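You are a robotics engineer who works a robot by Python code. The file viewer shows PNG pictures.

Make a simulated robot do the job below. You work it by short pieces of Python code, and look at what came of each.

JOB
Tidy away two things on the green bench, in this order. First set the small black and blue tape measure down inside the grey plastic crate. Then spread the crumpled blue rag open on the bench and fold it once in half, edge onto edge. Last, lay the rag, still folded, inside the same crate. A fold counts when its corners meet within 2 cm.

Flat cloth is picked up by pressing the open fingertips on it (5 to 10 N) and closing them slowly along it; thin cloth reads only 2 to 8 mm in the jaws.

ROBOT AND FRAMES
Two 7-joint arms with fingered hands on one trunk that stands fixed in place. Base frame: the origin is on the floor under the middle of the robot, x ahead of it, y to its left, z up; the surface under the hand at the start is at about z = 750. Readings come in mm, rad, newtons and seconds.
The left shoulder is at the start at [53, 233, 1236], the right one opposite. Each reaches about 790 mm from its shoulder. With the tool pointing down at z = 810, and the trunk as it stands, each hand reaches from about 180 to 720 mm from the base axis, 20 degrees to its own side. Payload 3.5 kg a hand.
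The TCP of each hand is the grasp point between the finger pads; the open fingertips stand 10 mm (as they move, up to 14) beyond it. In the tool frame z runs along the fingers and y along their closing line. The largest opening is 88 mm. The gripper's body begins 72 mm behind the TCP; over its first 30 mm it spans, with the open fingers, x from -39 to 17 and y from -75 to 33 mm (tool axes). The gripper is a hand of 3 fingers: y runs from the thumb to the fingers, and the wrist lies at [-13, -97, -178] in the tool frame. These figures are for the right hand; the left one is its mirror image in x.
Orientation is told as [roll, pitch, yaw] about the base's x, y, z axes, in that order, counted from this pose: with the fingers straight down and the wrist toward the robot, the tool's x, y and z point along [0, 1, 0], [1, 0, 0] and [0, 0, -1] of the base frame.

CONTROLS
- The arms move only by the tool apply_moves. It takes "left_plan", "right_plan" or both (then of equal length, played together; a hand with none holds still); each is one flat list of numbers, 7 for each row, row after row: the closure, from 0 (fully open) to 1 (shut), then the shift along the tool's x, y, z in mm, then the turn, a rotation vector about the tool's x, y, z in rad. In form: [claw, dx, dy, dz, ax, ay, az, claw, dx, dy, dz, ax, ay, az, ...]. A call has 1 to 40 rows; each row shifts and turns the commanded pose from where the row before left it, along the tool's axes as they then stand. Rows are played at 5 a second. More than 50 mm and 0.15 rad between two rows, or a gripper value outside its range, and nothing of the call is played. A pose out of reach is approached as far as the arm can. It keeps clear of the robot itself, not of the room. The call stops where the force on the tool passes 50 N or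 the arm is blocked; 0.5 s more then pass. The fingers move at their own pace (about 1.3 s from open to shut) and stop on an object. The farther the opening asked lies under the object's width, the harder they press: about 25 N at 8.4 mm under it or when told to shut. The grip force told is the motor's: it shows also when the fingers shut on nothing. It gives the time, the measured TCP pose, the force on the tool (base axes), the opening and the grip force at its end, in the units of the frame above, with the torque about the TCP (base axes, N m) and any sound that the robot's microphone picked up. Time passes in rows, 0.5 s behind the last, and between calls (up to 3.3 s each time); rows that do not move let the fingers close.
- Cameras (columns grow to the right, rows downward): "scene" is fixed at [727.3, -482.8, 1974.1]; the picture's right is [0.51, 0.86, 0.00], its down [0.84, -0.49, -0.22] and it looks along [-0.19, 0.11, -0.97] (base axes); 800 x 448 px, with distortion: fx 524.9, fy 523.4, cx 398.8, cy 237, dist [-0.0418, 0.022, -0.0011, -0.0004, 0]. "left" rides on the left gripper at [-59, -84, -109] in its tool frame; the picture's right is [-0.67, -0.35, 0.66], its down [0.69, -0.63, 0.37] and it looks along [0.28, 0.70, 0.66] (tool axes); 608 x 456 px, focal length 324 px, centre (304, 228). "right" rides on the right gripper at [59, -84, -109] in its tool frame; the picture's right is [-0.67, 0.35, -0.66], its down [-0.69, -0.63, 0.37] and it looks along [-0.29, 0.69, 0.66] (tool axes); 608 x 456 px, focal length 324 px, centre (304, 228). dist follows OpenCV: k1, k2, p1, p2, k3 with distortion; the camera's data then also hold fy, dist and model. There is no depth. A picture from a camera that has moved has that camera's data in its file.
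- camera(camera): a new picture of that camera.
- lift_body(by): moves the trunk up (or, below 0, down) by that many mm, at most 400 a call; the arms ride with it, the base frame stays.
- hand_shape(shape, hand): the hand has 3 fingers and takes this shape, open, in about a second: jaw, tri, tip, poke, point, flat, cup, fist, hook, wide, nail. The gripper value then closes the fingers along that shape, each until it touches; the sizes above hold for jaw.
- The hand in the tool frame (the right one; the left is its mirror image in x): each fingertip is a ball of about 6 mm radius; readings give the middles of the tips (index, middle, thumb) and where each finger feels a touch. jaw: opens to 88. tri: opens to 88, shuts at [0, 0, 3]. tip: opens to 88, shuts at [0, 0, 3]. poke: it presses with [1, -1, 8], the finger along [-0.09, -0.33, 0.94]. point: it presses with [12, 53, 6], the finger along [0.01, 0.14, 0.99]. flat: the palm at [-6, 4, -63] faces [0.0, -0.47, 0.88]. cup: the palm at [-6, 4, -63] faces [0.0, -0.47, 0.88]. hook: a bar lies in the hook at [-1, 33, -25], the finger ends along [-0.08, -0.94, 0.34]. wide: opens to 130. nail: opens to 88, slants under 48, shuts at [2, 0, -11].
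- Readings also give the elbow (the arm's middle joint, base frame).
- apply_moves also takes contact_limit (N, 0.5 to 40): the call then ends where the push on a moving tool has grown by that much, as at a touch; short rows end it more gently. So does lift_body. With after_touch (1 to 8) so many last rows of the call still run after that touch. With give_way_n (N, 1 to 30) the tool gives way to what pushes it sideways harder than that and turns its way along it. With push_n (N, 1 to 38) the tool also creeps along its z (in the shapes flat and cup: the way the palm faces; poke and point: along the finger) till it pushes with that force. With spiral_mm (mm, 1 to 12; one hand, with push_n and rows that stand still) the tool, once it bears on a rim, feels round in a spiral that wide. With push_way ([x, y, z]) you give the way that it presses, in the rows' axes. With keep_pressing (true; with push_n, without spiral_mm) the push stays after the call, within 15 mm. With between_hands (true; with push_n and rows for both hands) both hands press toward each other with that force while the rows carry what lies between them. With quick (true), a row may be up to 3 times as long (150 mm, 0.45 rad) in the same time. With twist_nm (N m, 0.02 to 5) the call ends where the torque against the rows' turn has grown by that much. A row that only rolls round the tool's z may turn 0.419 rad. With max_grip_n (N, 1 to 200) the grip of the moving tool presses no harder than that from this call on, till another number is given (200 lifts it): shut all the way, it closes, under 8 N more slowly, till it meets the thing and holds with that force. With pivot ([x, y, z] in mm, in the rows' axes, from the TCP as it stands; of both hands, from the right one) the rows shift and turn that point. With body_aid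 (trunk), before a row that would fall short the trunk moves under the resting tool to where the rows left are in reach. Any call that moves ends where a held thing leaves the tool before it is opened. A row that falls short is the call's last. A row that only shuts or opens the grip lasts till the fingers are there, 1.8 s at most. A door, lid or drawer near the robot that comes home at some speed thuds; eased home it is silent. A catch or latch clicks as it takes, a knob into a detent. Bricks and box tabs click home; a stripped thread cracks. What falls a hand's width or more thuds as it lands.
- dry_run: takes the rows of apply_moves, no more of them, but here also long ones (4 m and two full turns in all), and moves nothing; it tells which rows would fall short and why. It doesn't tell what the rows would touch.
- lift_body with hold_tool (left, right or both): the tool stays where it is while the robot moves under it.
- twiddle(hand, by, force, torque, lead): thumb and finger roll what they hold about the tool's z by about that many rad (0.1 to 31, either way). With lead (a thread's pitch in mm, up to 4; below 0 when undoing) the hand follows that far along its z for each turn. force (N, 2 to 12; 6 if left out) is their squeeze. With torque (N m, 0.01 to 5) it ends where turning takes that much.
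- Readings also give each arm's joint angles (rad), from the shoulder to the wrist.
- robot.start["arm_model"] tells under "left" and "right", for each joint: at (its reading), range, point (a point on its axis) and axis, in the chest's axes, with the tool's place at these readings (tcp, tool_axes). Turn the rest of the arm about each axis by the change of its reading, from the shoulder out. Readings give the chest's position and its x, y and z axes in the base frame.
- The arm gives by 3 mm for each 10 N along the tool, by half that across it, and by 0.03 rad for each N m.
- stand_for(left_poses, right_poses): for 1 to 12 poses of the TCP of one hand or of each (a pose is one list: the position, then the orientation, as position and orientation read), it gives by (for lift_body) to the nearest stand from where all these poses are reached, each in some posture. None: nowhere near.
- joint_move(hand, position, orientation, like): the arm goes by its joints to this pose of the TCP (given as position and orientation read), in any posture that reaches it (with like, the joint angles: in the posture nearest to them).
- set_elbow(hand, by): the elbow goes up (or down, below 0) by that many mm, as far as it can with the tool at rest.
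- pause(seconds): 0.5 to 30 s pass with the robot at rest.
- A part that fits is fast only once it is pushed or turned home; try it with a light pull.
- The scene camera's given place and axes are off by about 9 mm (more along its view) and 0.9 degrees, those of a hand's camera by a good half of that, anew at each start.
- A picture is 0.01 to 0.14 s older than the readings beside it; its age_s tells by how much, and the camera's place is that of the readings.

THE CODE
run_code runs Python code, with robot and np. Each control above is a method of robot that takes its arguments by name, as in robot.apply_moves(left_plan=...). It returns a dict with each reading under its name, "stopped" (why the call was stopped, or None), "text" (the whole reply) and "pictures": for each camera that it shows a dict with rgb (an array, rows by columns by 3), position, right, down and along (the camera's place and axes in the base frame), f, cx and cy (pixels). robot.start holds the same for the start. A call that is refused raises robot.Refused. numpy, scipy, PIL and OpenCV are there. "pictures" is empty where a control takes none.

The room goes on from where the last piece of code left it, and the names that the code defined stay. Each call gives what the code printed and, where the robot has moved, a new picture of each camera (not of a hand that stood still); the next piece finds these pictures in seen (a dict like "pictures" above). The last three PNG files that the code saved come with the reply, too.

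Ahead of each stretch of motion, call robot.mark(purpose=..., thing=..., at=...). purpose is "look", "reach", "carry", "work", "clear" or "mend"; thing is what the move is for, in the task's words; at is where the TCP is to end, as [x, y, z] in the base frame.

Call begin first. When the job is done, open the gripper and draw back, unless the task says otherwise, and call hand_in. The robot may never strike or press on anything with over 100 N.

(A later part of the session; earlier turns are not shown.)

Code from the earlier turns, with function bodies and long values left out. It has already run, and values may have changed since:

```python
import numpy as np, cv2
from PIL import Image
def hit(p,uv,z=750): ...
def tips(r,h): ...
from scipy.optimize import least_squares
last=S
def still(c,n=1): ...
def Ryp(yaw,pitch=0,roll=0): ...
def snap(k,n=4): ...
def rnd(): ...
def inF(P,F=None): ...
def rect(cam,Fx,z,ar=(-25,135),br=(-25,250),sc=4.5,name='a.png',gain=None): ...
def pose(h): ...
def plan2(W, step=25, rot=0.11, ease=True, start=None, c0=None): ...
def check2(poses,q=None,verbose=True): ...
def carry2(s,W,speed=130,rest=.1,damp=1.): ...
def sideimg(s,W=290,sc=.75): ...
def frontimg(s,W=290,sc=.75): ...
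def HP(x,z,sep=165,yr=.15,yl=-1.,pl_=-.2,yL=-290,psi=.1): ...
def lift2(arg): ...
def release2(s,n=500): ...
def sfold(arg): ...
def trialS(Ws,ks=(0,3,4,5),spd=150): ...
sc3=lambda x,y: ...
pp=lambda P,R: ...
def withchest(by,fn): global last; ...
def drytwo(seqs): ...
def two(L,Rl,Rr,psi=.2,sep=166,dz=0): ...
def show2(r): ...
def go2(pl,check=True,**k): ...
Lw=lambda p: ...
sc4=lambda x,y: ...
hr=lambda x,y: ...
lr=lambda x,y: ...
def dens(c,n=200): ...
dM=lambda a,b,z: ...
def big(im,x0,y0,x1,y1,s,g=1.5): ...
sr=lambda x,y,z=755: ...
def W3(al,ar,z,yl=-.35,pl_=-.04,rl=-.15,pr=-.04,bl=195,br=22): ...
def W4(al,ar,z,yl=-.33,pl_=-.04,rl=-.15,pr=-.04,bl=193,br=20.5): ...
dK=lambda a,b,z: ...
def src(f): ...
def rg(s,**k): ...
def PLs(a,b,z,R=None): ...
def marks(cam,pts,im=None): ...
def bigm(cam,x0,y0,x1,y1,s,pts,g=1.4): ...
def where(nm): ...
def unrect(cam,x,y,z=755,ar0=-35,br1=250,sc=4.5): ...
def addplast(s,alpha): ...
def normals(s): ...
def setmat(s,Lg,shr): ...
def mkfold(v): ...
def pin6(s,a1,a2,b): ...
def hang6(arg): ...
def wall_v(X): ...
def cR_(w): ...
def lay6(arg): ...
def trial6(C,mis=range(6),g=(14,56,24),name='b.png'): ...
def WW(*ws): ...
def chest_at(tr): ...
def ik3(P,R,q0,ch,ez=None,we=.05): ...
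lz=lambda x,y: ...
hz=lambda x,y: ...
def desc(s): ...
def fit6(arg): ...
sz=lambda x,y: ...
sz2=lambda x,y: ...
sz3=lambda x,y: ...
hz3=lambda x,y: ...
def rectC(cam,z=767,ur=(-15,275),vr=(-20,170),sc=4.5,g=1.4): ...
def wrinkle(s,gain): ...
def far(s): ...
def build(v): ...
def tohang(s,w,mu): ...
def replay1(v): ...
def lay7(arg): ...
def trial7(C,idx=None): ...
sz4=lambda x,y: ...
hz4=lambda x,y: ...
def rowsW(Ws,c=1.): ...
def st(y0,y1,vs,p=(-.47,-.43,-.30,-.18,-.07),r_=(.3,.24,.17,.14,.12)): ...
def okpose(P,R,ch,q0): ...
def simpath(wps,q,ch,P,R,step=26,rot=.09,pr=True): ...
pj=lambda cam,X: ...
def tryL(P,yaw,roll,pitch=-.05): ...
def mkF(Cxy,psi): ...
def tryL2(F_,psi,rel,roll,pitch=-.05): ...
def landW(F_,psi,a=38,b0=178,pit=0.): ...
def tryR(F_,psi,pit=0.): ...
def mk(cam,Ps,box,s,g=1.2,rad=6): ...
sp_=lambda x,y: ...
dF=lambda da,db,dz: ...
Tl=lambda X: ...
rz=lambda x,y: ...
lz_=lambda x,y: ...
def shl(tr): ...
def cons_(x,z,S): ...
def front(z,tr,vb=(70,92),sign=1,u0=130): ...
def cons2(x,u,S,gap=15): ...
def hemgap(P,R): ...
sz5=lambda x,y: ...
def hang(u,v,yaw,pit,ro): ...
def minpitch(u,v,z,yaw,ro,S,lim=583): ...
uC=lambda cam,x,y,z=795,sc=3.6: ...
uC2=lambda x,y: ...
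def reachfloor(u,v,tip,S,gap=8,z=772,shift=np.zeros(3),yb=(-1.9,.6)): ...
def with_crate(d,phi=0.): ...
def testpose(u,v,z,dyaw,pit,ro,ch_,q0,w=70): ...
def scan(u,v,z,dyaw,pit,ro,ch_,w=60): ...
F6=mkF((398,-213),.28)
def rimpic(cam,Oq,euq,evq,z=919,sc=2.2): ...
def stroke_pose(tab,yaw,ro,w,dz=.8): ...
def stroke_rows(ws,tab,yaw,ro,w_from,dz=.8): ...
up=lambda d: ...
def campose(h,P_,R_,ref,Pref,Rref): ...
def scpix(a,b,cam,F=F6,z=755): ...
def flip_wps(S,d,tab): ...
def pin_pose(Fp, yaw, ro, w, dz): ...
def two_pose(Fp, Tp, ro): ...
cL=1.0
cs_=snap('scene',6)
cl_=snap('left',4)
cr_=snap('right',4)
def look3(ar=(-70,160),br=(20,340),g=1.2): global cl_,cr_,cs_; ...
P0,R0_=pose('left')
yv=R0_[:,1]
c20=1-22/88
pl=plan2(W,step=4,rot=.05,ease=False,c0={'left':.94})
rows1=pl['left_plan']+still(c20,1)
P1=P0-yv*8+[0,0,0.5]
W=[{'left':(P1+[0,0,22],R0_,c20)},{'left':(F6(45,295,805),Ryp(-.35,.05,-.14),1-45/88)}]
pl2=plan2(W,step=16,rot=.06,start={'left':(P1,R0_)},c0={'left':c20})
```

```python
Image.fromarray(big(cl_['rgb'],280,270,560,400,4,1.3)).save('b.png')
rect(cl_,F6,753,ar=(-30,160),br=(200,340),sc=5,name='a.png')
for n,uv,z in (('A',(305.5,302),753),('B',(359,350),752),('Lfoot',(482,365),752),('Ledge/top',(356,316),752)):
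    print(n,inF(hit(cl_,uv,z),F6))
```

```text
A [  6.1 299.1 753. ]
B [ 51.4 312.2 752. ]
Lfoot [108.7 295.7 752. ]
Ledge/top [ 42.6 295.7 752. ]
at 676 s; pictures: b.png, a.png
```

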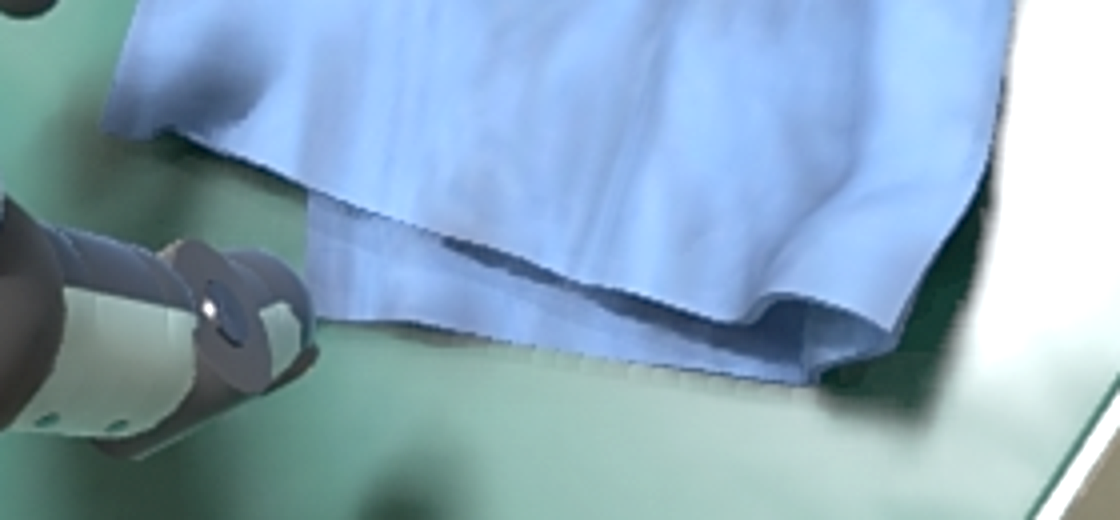

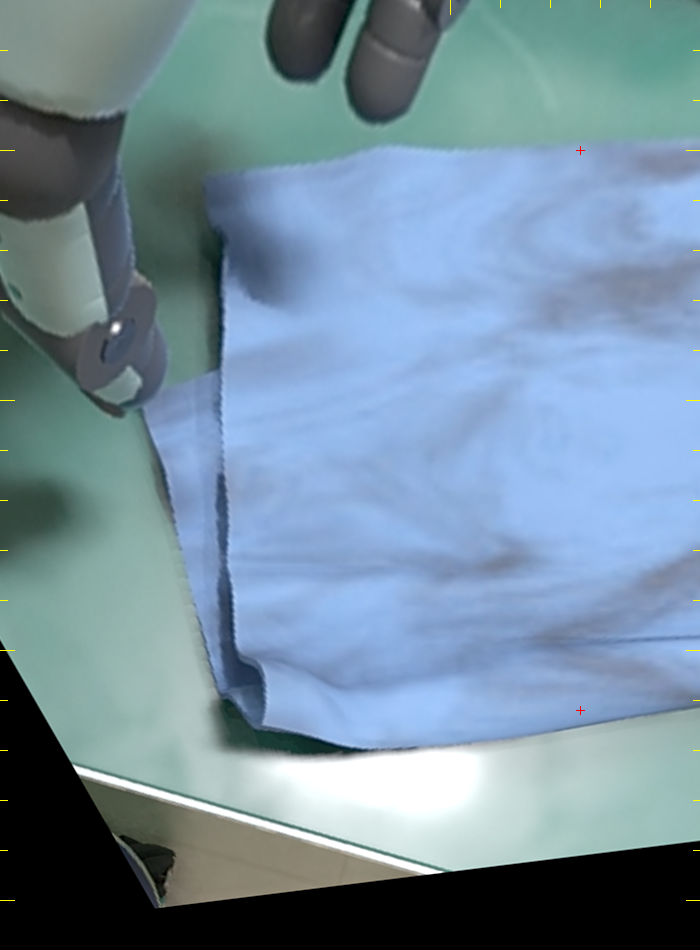

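```python
print(last['left_fingertips'])
ro=-.22
Fp=F6(6.5,276,762);Tp=F6(62,305,762)
P1,R1,w1,yp=two_pose(Fp,Tp,ro);print(inF(P1,F6),w1,yp)
# feasibility of the whole stroke
piv=np.array([80,84.])
def thumb_at(th,T0=(62,305)):
    d=np.array(T0)-piv;c,s=np.cos(th),np.sin(th);return piv+[c*d[0]-s*d[1],s*d[0]+c*d[1]]
seq=[]
for th in np.linspace(0,.19,8):
    t=thumb_at(th);P_,R_,w_,yp=two_pose(F6(6.5,276,756.5),F6(t[0],t[1],756.5),ro);seq.append((P_,R_));print(round(th,3),t.round(1),round(w_,1),yp)
check2({'left':seq})
pl=plan2([{'left':(P1+[0,0,14],R1,1-(w1+1)/88)},{'left':(P1,R1,1-(w1+1)/88)}],step=14,rot=.06);check2(plan2.poses)
robot.mark(purpose='reach',thing='blue rag',at=P1.round().tolist())
r=go2(pl);look3()
```

```text
[[-5.0, 27.5, 3.0], [9.3, 28.0, 3.2], [-0.3, -28.6, 1.5]]
[ 36.5 287.7 766.5] 49.96975068531415 [-0.34 -0.05]
0.0 [ 62. 305.] 50.0 [-0.34 -0.05]
0.027 [ 56.  304.4] 44.4 [-0.39 -0.06]
0.054 [ 50.  303.7] 38.8 [-0.45 -0.06]
0.081 [ 44.1 302.8] 33.3 [-0.53 -0.07]
0.109 [ 38.2 301.7] 27.8 [-0.61 -0.08]
0.136 [ 32.3 300.5] 22.4 [-0.72 -0.08]
0.163 [ 26.4 299.2] 17.2 [-0.87 -0.09]
0.19 [ 20.6 297.6] 12.2 [-1.05 -0.11]
ik,Lpress,Robst,LR [(0, 47, 43, 131), (0, 44, 43, 137), (0, 42, 43, 144), (0, 40, 43, 152), (0, 38, 43, 161), (0, 36, 43, 163), (0, 36, 43, 161), (0, 37, 43, 158)] 
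 elbows {'left': [419.0, 237.0, 992.0], 'right': [154.0, -496.0, 1179.0]} {'left': [1.68, 0.44, -1.57, 1.96, 0.93, -0.89, 1.49], 'right': [0.15, 2.19, -0.72, 2.37, 2.4, 0.33, -0.62]}
ik,Lpress,Robst,LR [(0, 63, 43, 118), (0, 56, 43, 125), (0, 51, 43, 132), (0, 48, 43, 132), (0, 47, 43, 132)] 
 elbows {'left': [401.0, 173.0, 946.0], 'right': [154.0, -496.0, 1179.0]} {'left': [1.59, 0.19, -1.47, 2.02, 1.1, -1.89, 2.51], 'right': [0.15, 2.19, -0.72, 2.37, 2.4, 0.33, -0.62]}
t 677.8 stopped None
  left P [344.0, -163.6, 766.8] o [-0.222, -0.049, -0.34] F [-1.0, 0.1, -0.5] w 48.5 g 0.2 elbow [399.6, 174.0, 942.4] q [1.58, 0.19, -1.46, 2.03, 1.11, -1.91, 2.52]
  right P [384.1, -365.7, 763.9] o [0.141, -0.073, 0.186] F [0.5, 0.3, 2.2] w 35.9 g 0.1 elbow [150.4, -495.4, 1180.1] q [0.15, 2.19, -0.72, 2.37, 2.4, 0.33, -0.62]
left [[16.3, 264.1, 765.8], [8.4, 275.1, 764.0], [63.9, 305.0, 763.2]]
right [[31.0, 84.6, 763.3], [32.6, 70.7, 760.9], [79.8, 83.7, 759.3]]
at 678 s; pictures: scene, left, a.png, b.png, c.png
```

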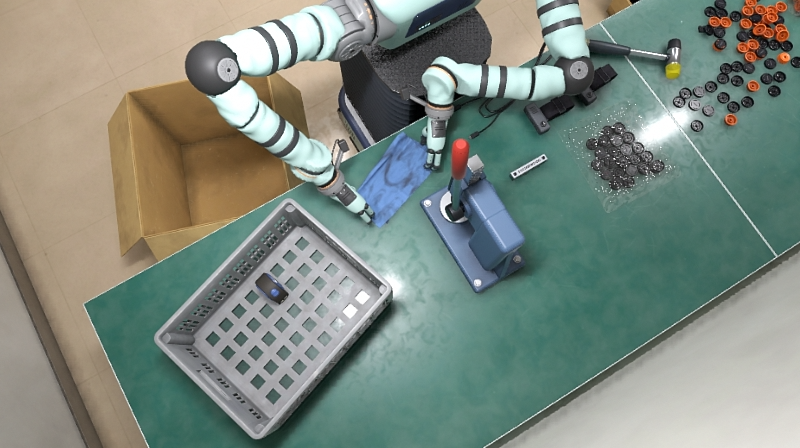

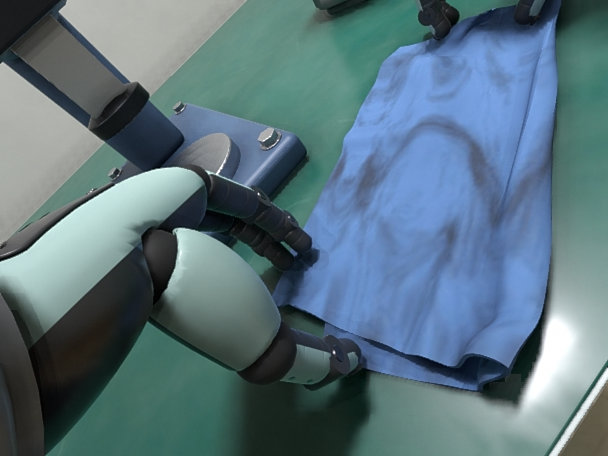

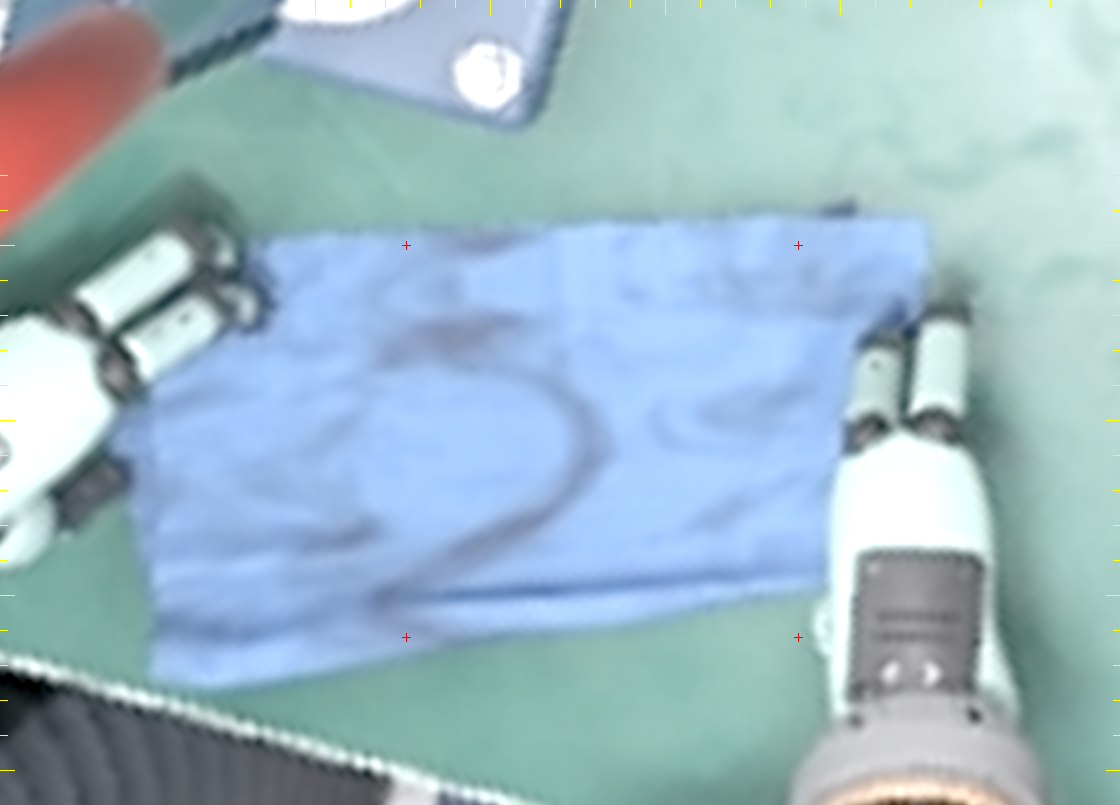

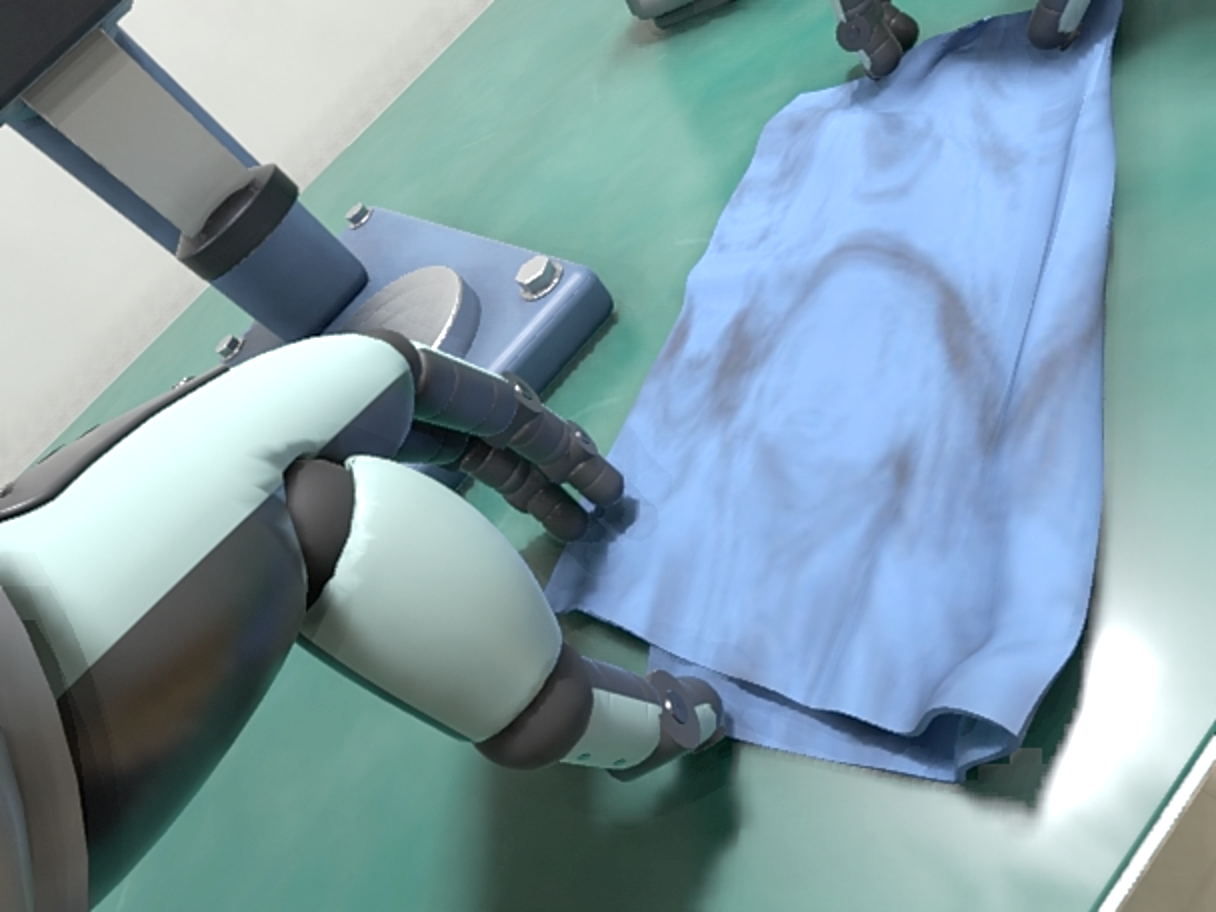

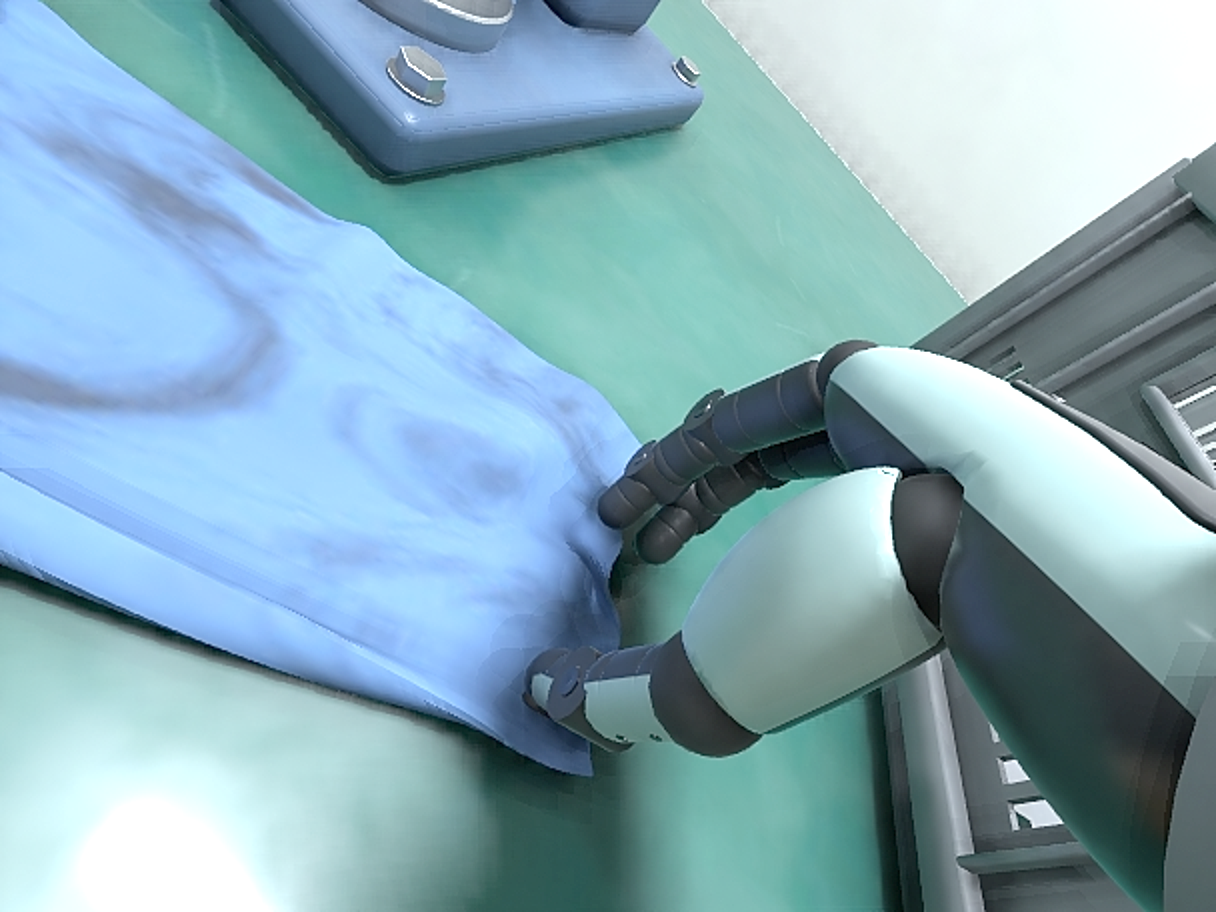

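```python
def two_pose2(Fp,Tp,ro):
    # left hand, calibrated tips
    L=np.linalg.norm(Tp-Fp);hw=np.sqrt(max(L*L-92,36))/2;w=max(2*(hw-6.0),0)
    th=np.array([-.3,-hw-.3,1.8]);mi=np.array([9.3,hw-.3,3.2])
    s=least_squares(lambda x:Ryp(x[0],x[1],ro)@(th-mi)-(Tp-Fp),[-.2,0.]);R_=Ryp(s.x[0],s.x[1],ro)
    return Fp-R_@mi,R_,w,s.x.round(2)
ro=-.29
cNow=1-(w1+1)/88
P1,R1,w2,yp=two_pose2(F6(7.5,275.5,755.5),F6(63,305,755.3),ro);print(inF(P1,F6),w2,yp,cNow)
pl=plan2([{'left':(P1+[0,0,4],R1,cNow)},{'left':(P1,R1,cNow)}],step=2,rot=.04,ease=False);check2(plan2.poses)
robot.mark(purpose='reach',thing='blue rag',at=P1.round().tolist())
r=go2(pl,contact_limit=4);print([l for l in r['text'].split('\n') if 'touch' in l or 'feel' in l]);look3()
```

```text
[ 37.3 287.3 759.1] 50.11714739103852 [-0.35 -0.07] 0.42079828766688465
ik,Lpress,Robst,LR [(0, 48, 43, 136), (0, 47, 43, 141), (0, 47, 43, 141), (0, 47, 43, 141)] 
 elbows {'left': [399.0, 187.0, 933.0], 'right': [154.0, -496.0, 1179.0]} {'left': [1.54, 0.22, -1.49, 2.04, 0.98, -1.8, 2.49], 'right': [0.15, 2.19, -0.72, 2.37, 2.4, 0.33, -0.62]}
t 679.2 stopped stopped in row 4 (left hand): the force on the tool changed by as much as was asked; the commanded pose now lies on the row's line, as far along as the tool got
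  left P [344.3, -162.5, 762.4] o [-0.287, -0.072, -0.344] F [0.7, 0.6, 0.6] w 48.5 g 0.0 elbow [397.0, 187.9, 935.4] q [1.54, 0.22, -1.48, 2.06, 1.0, -1.83, 2.5]
  right P [384.9, -365.8, 763.4] o [0.141, -0.073, 0.186] F [-0.7, 0.4, -0.1] w 35.7 g 0.0 elbow [150.4, -495.4, 1180.1] q [0.15, 2.19, -0.72, 2.37, 2.4, 0.33, -0.62]
['left_touch: [-, -, [4.7, -33.6, 9.0]]']
left [[15.9, 264.9, 762.5], [7.9, 275.7, 759.8], [63.8, 306.2, 758.5]]
right [[30.3, 84.3, 762.8], [31.8, 70.3, 760.4], [79.0, 83.3, 758.8]]
at 679 s; pictures: scene, left, a.png, b.png, c.png
```

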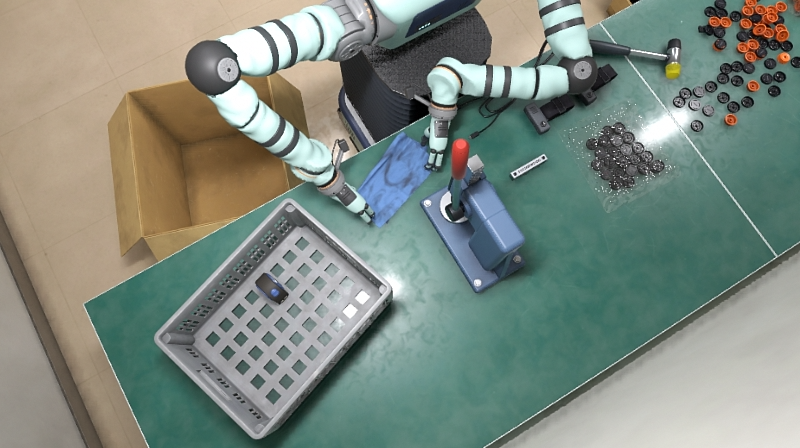

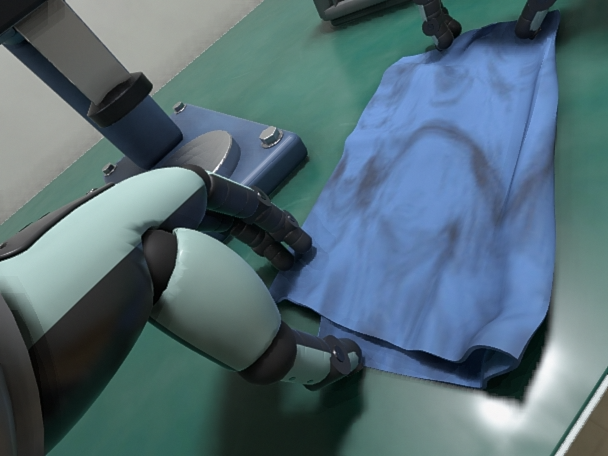

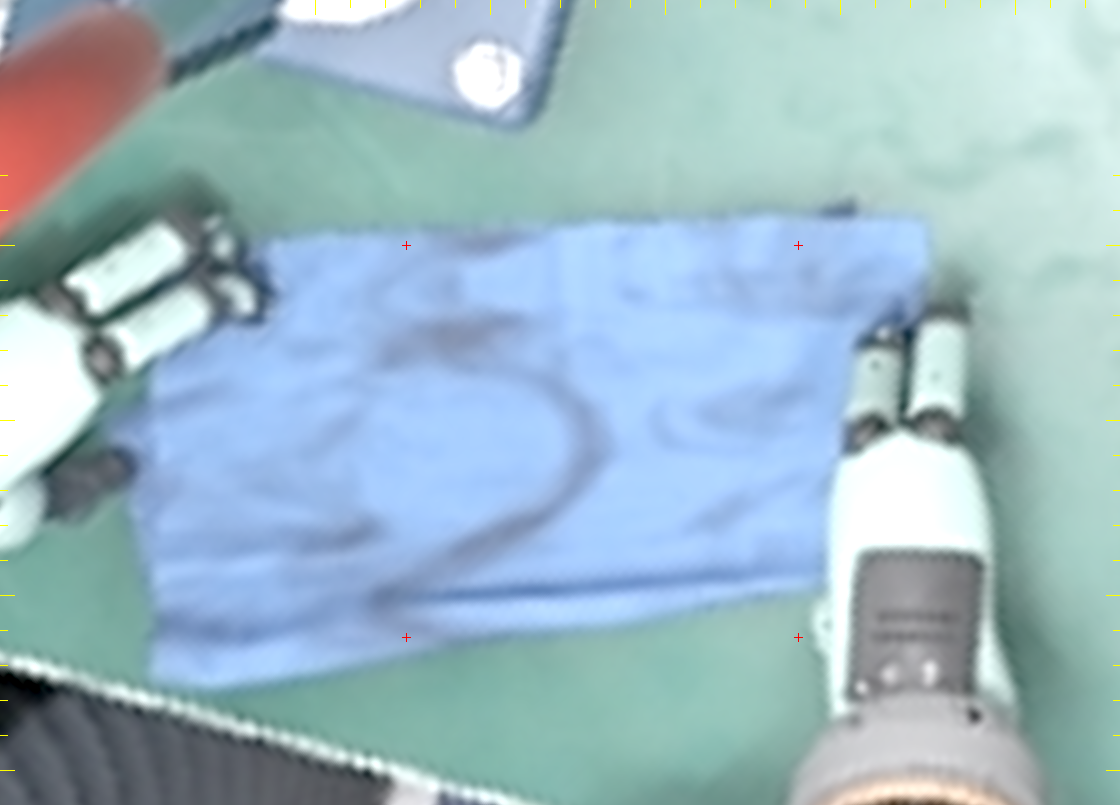

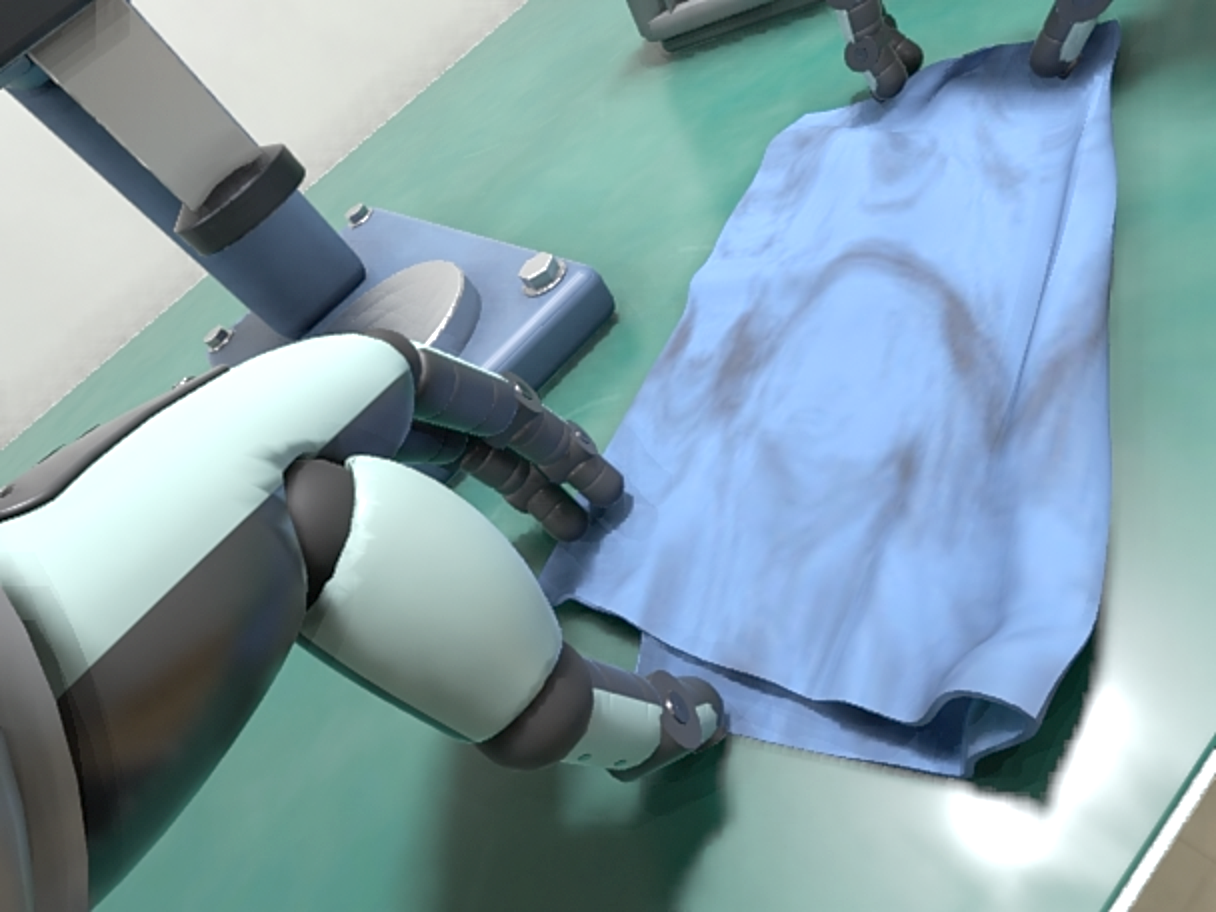

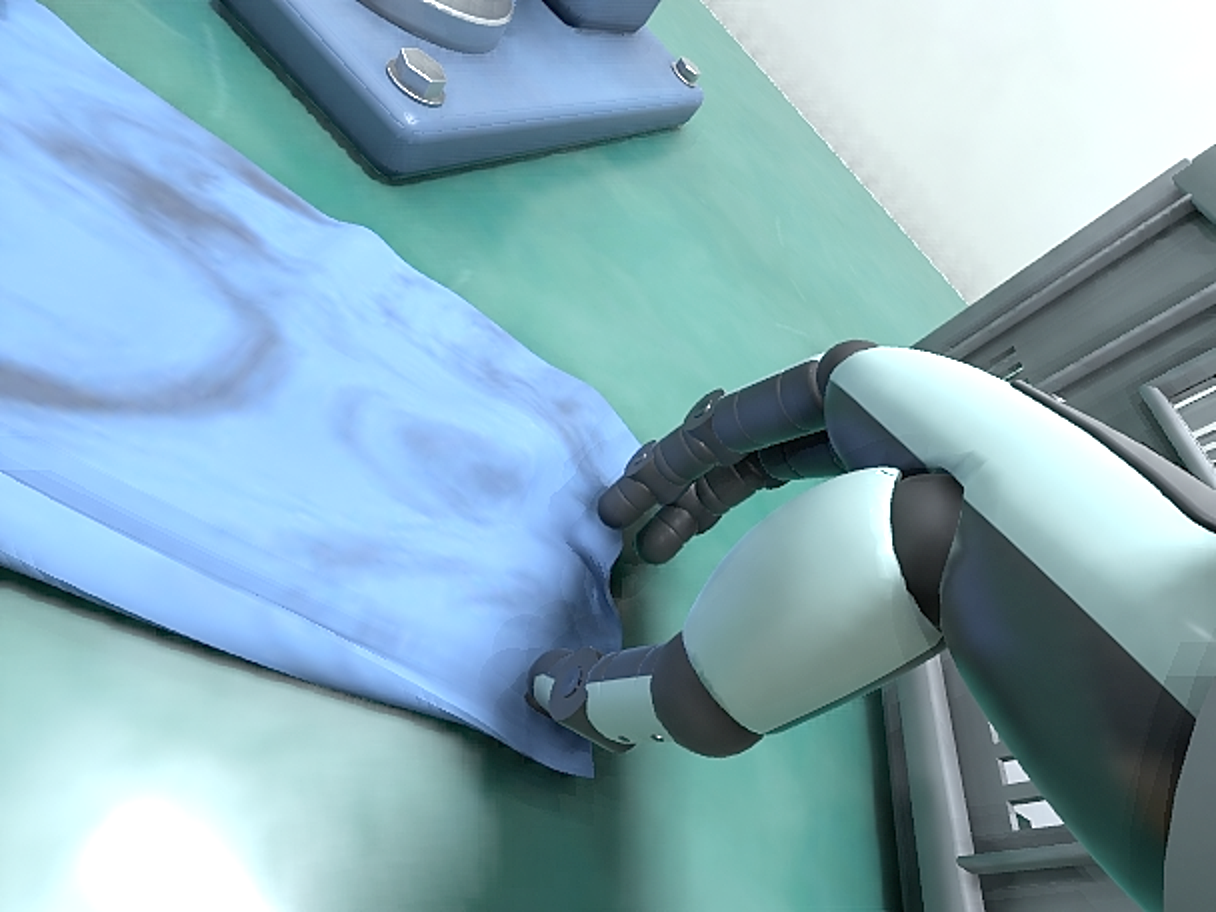

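```python
Pl,Rl=pose('left');print(inF(Pl+Rl@np.array([4.7,-33.6,9.0]),F6))
P1,R1,w2,yp=two_pose2(F6(7.0,274.5,756.3),F6(62.5,303.3,757.3),ro);print(inF(P1,F6),w2,yp)
Pr,Rr=pose('right')
pl=plan2([{'left':(P1+[0,0,2.5],R1,cNow),'right':(Pr+[0,0,-.4],Rr,1-36/130)},{'left':(P1,R1,cNow),'right':(Pr+[0,0,-1.0],Rr,1-36/130)}],step=1.6,rot=.04,ease=False)
robot.mark(purpose='reach',thing='blue rag',at=P1.round().tolist())
r=go2(pl)
def tch(r): print([l for l in r['text'].split('\n') if 'touch' in l or 'feel' in l])
tch(r);look3()
```

```text
[ 63.1 308.1 750. ]
[ 36.8 285.9 760.5] 49.79555000159801 [-0.34 -0.05]
t 680.2 stopped None
  left P [346.4, -162.6, 763.9] o [-0.292, -0.051, -0.341] F [0.6, -0.4, 1.9] w 49.7 g 0.1 elbow [398.1, 189.4, 933.1] q [1.54, 0.23, -1.47, 2.05, 1.01, -1.81, 2.48]
  right P [384.3, -365.2, 763.7] o [0.141, -0.073, 0.186] F [-0.4, -1.4, 2.3] w 35.7 g 0.2 elbow [150.3, -497.0, 1178.6] q [0.15, 2.19, -0.71, 2.37, 2.4, 0.33, -0.62]
[]
left [[13.9, 264.3, 763.4], [6.0, 275.1, 760.6], [61.9, 305.5, 760.7]]
right [[30.7, 85.0, 763.1], [32.2, 71.1, 760.7], [79.2, 84.3, 759.0]]
at 680 s; pictures: scene, a.png, b.png, c.png
```

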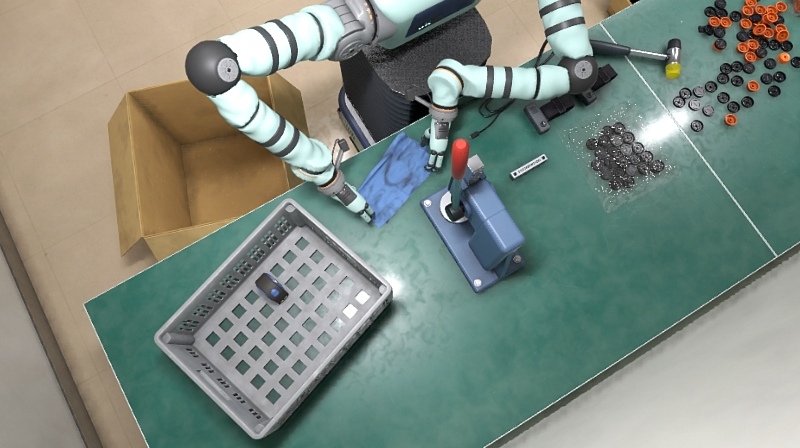

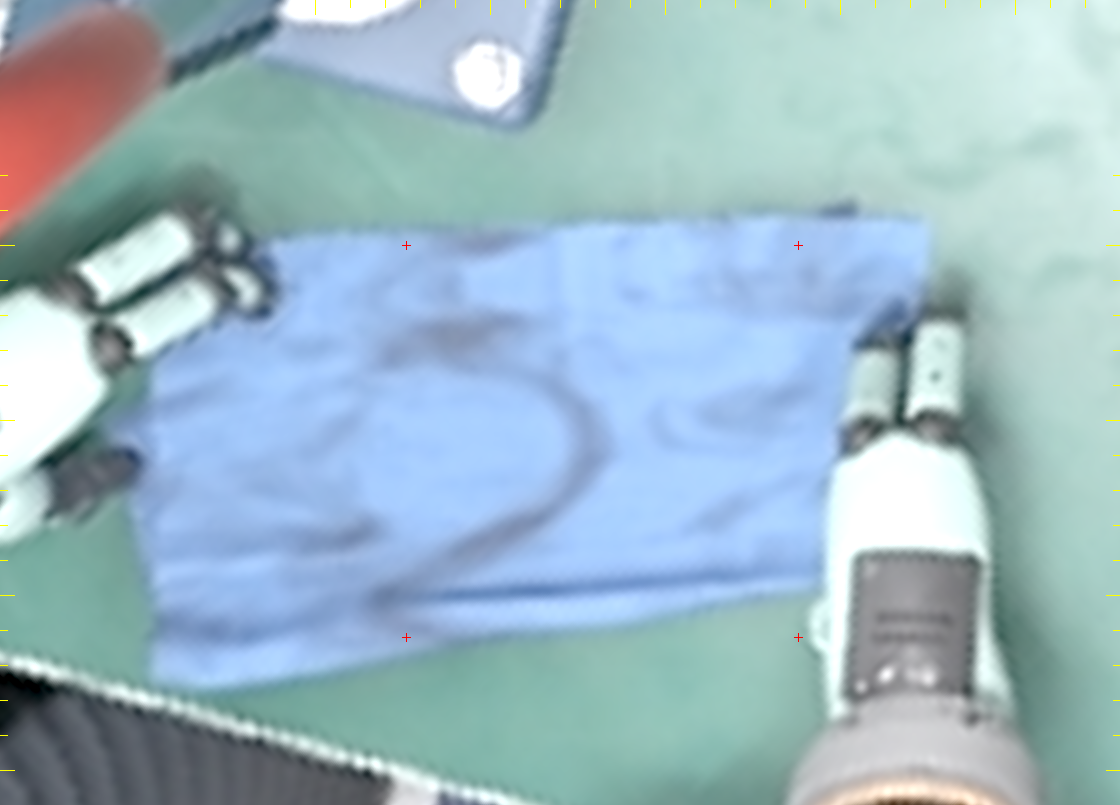

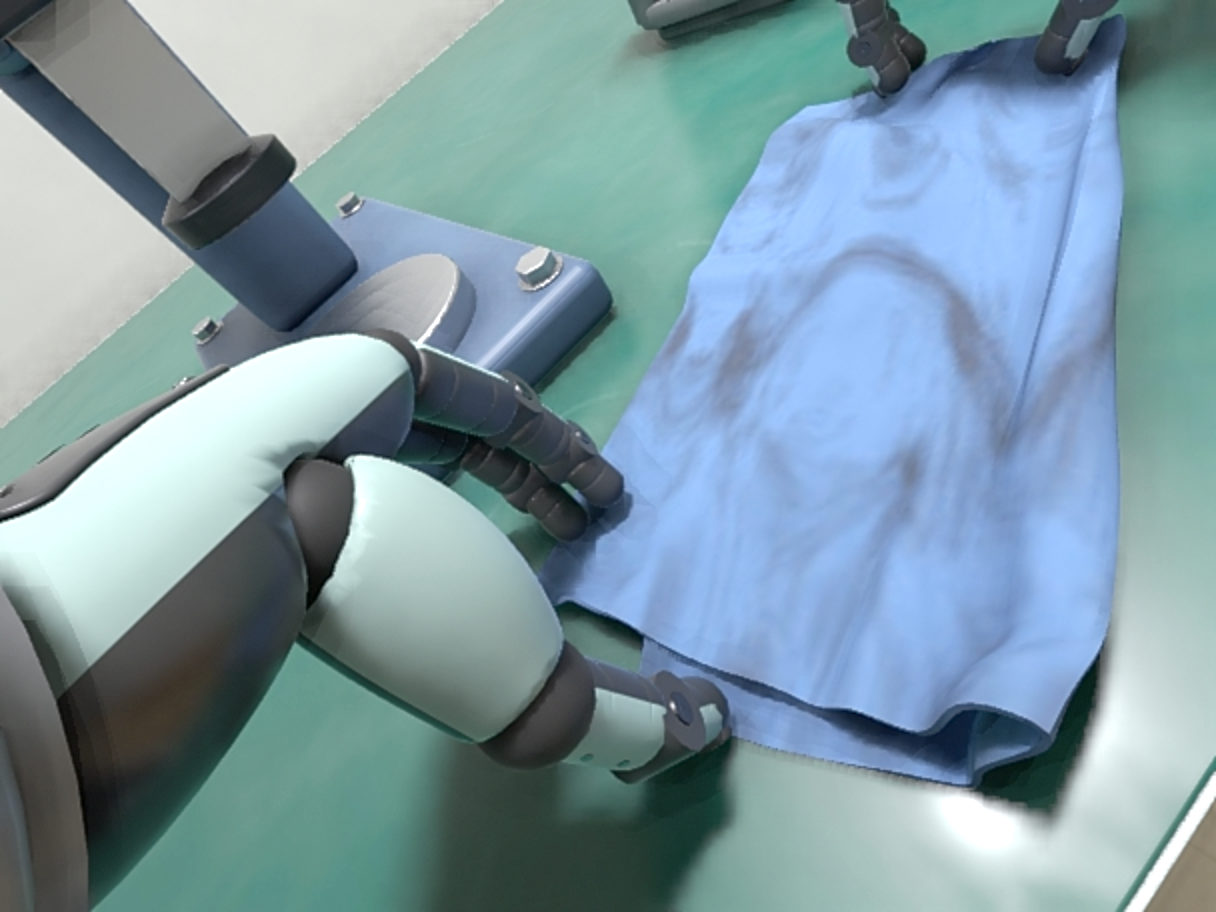

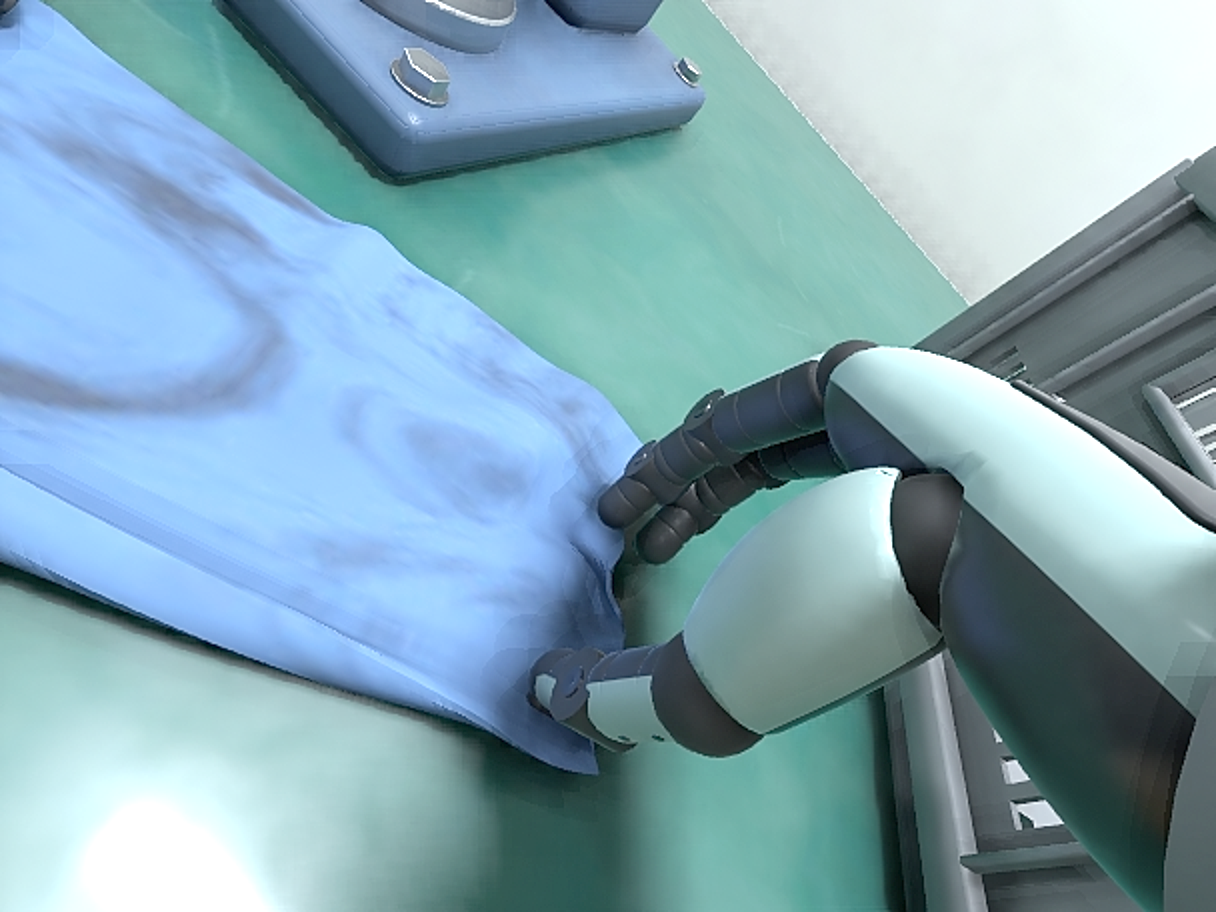

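```python
Pl,Rl=pose('left')
d=F6(1,-2,0)-F6(0,0,0)
pl=plan2([{'left':(Pl+d+[0,0,-1.5],Rl,cNow)},{'left':(Pl+d+[0,0,-3.8],Rl,cNow)}],step=1.6,rot=.04,ease=False)
r=go2({'left_plan':pl['left_plan']+list(still(cNow,2))})
tch(r);look3()
```

```text
t 681.6 stopped None
  left P [345.1, -162.9, 761.4] o [-0.29, -0.047, -0.345] F [1.3, 2.6, 13.1] w 50.8 g 0.1 elbow [398.0, 185.0, 936.5] q [1.54, 0.22, -1.46, 2.04, 1.01, -1.8, 2.48]
  right P [384.3, -365.1, 763.6] o [0.141, -0.073, 0.186] F [-0.1, -0.7, 3.2] w 36.1 g 0.2 elbow [149.5, -495.9, 1178.0] q [0.14, 2.18, -0.71, 2.37, 2.4, 0.33, -0.62]
['left_touch: [-, [13.4, 30.9, 10.2], [5.0, -35.2, 9.1]]']
left [[15.3, 264.3, 760.7], [7.4, 275.1, 758.0], [63.6, 305.5, 756.9]]
right [[30.7, 85.1, 763.0], [32.2, 71.2, 760.6], [79.9, 84.7, 760.3]]
at 682 s; pictures: scene, a.png, b.png, c.png
```

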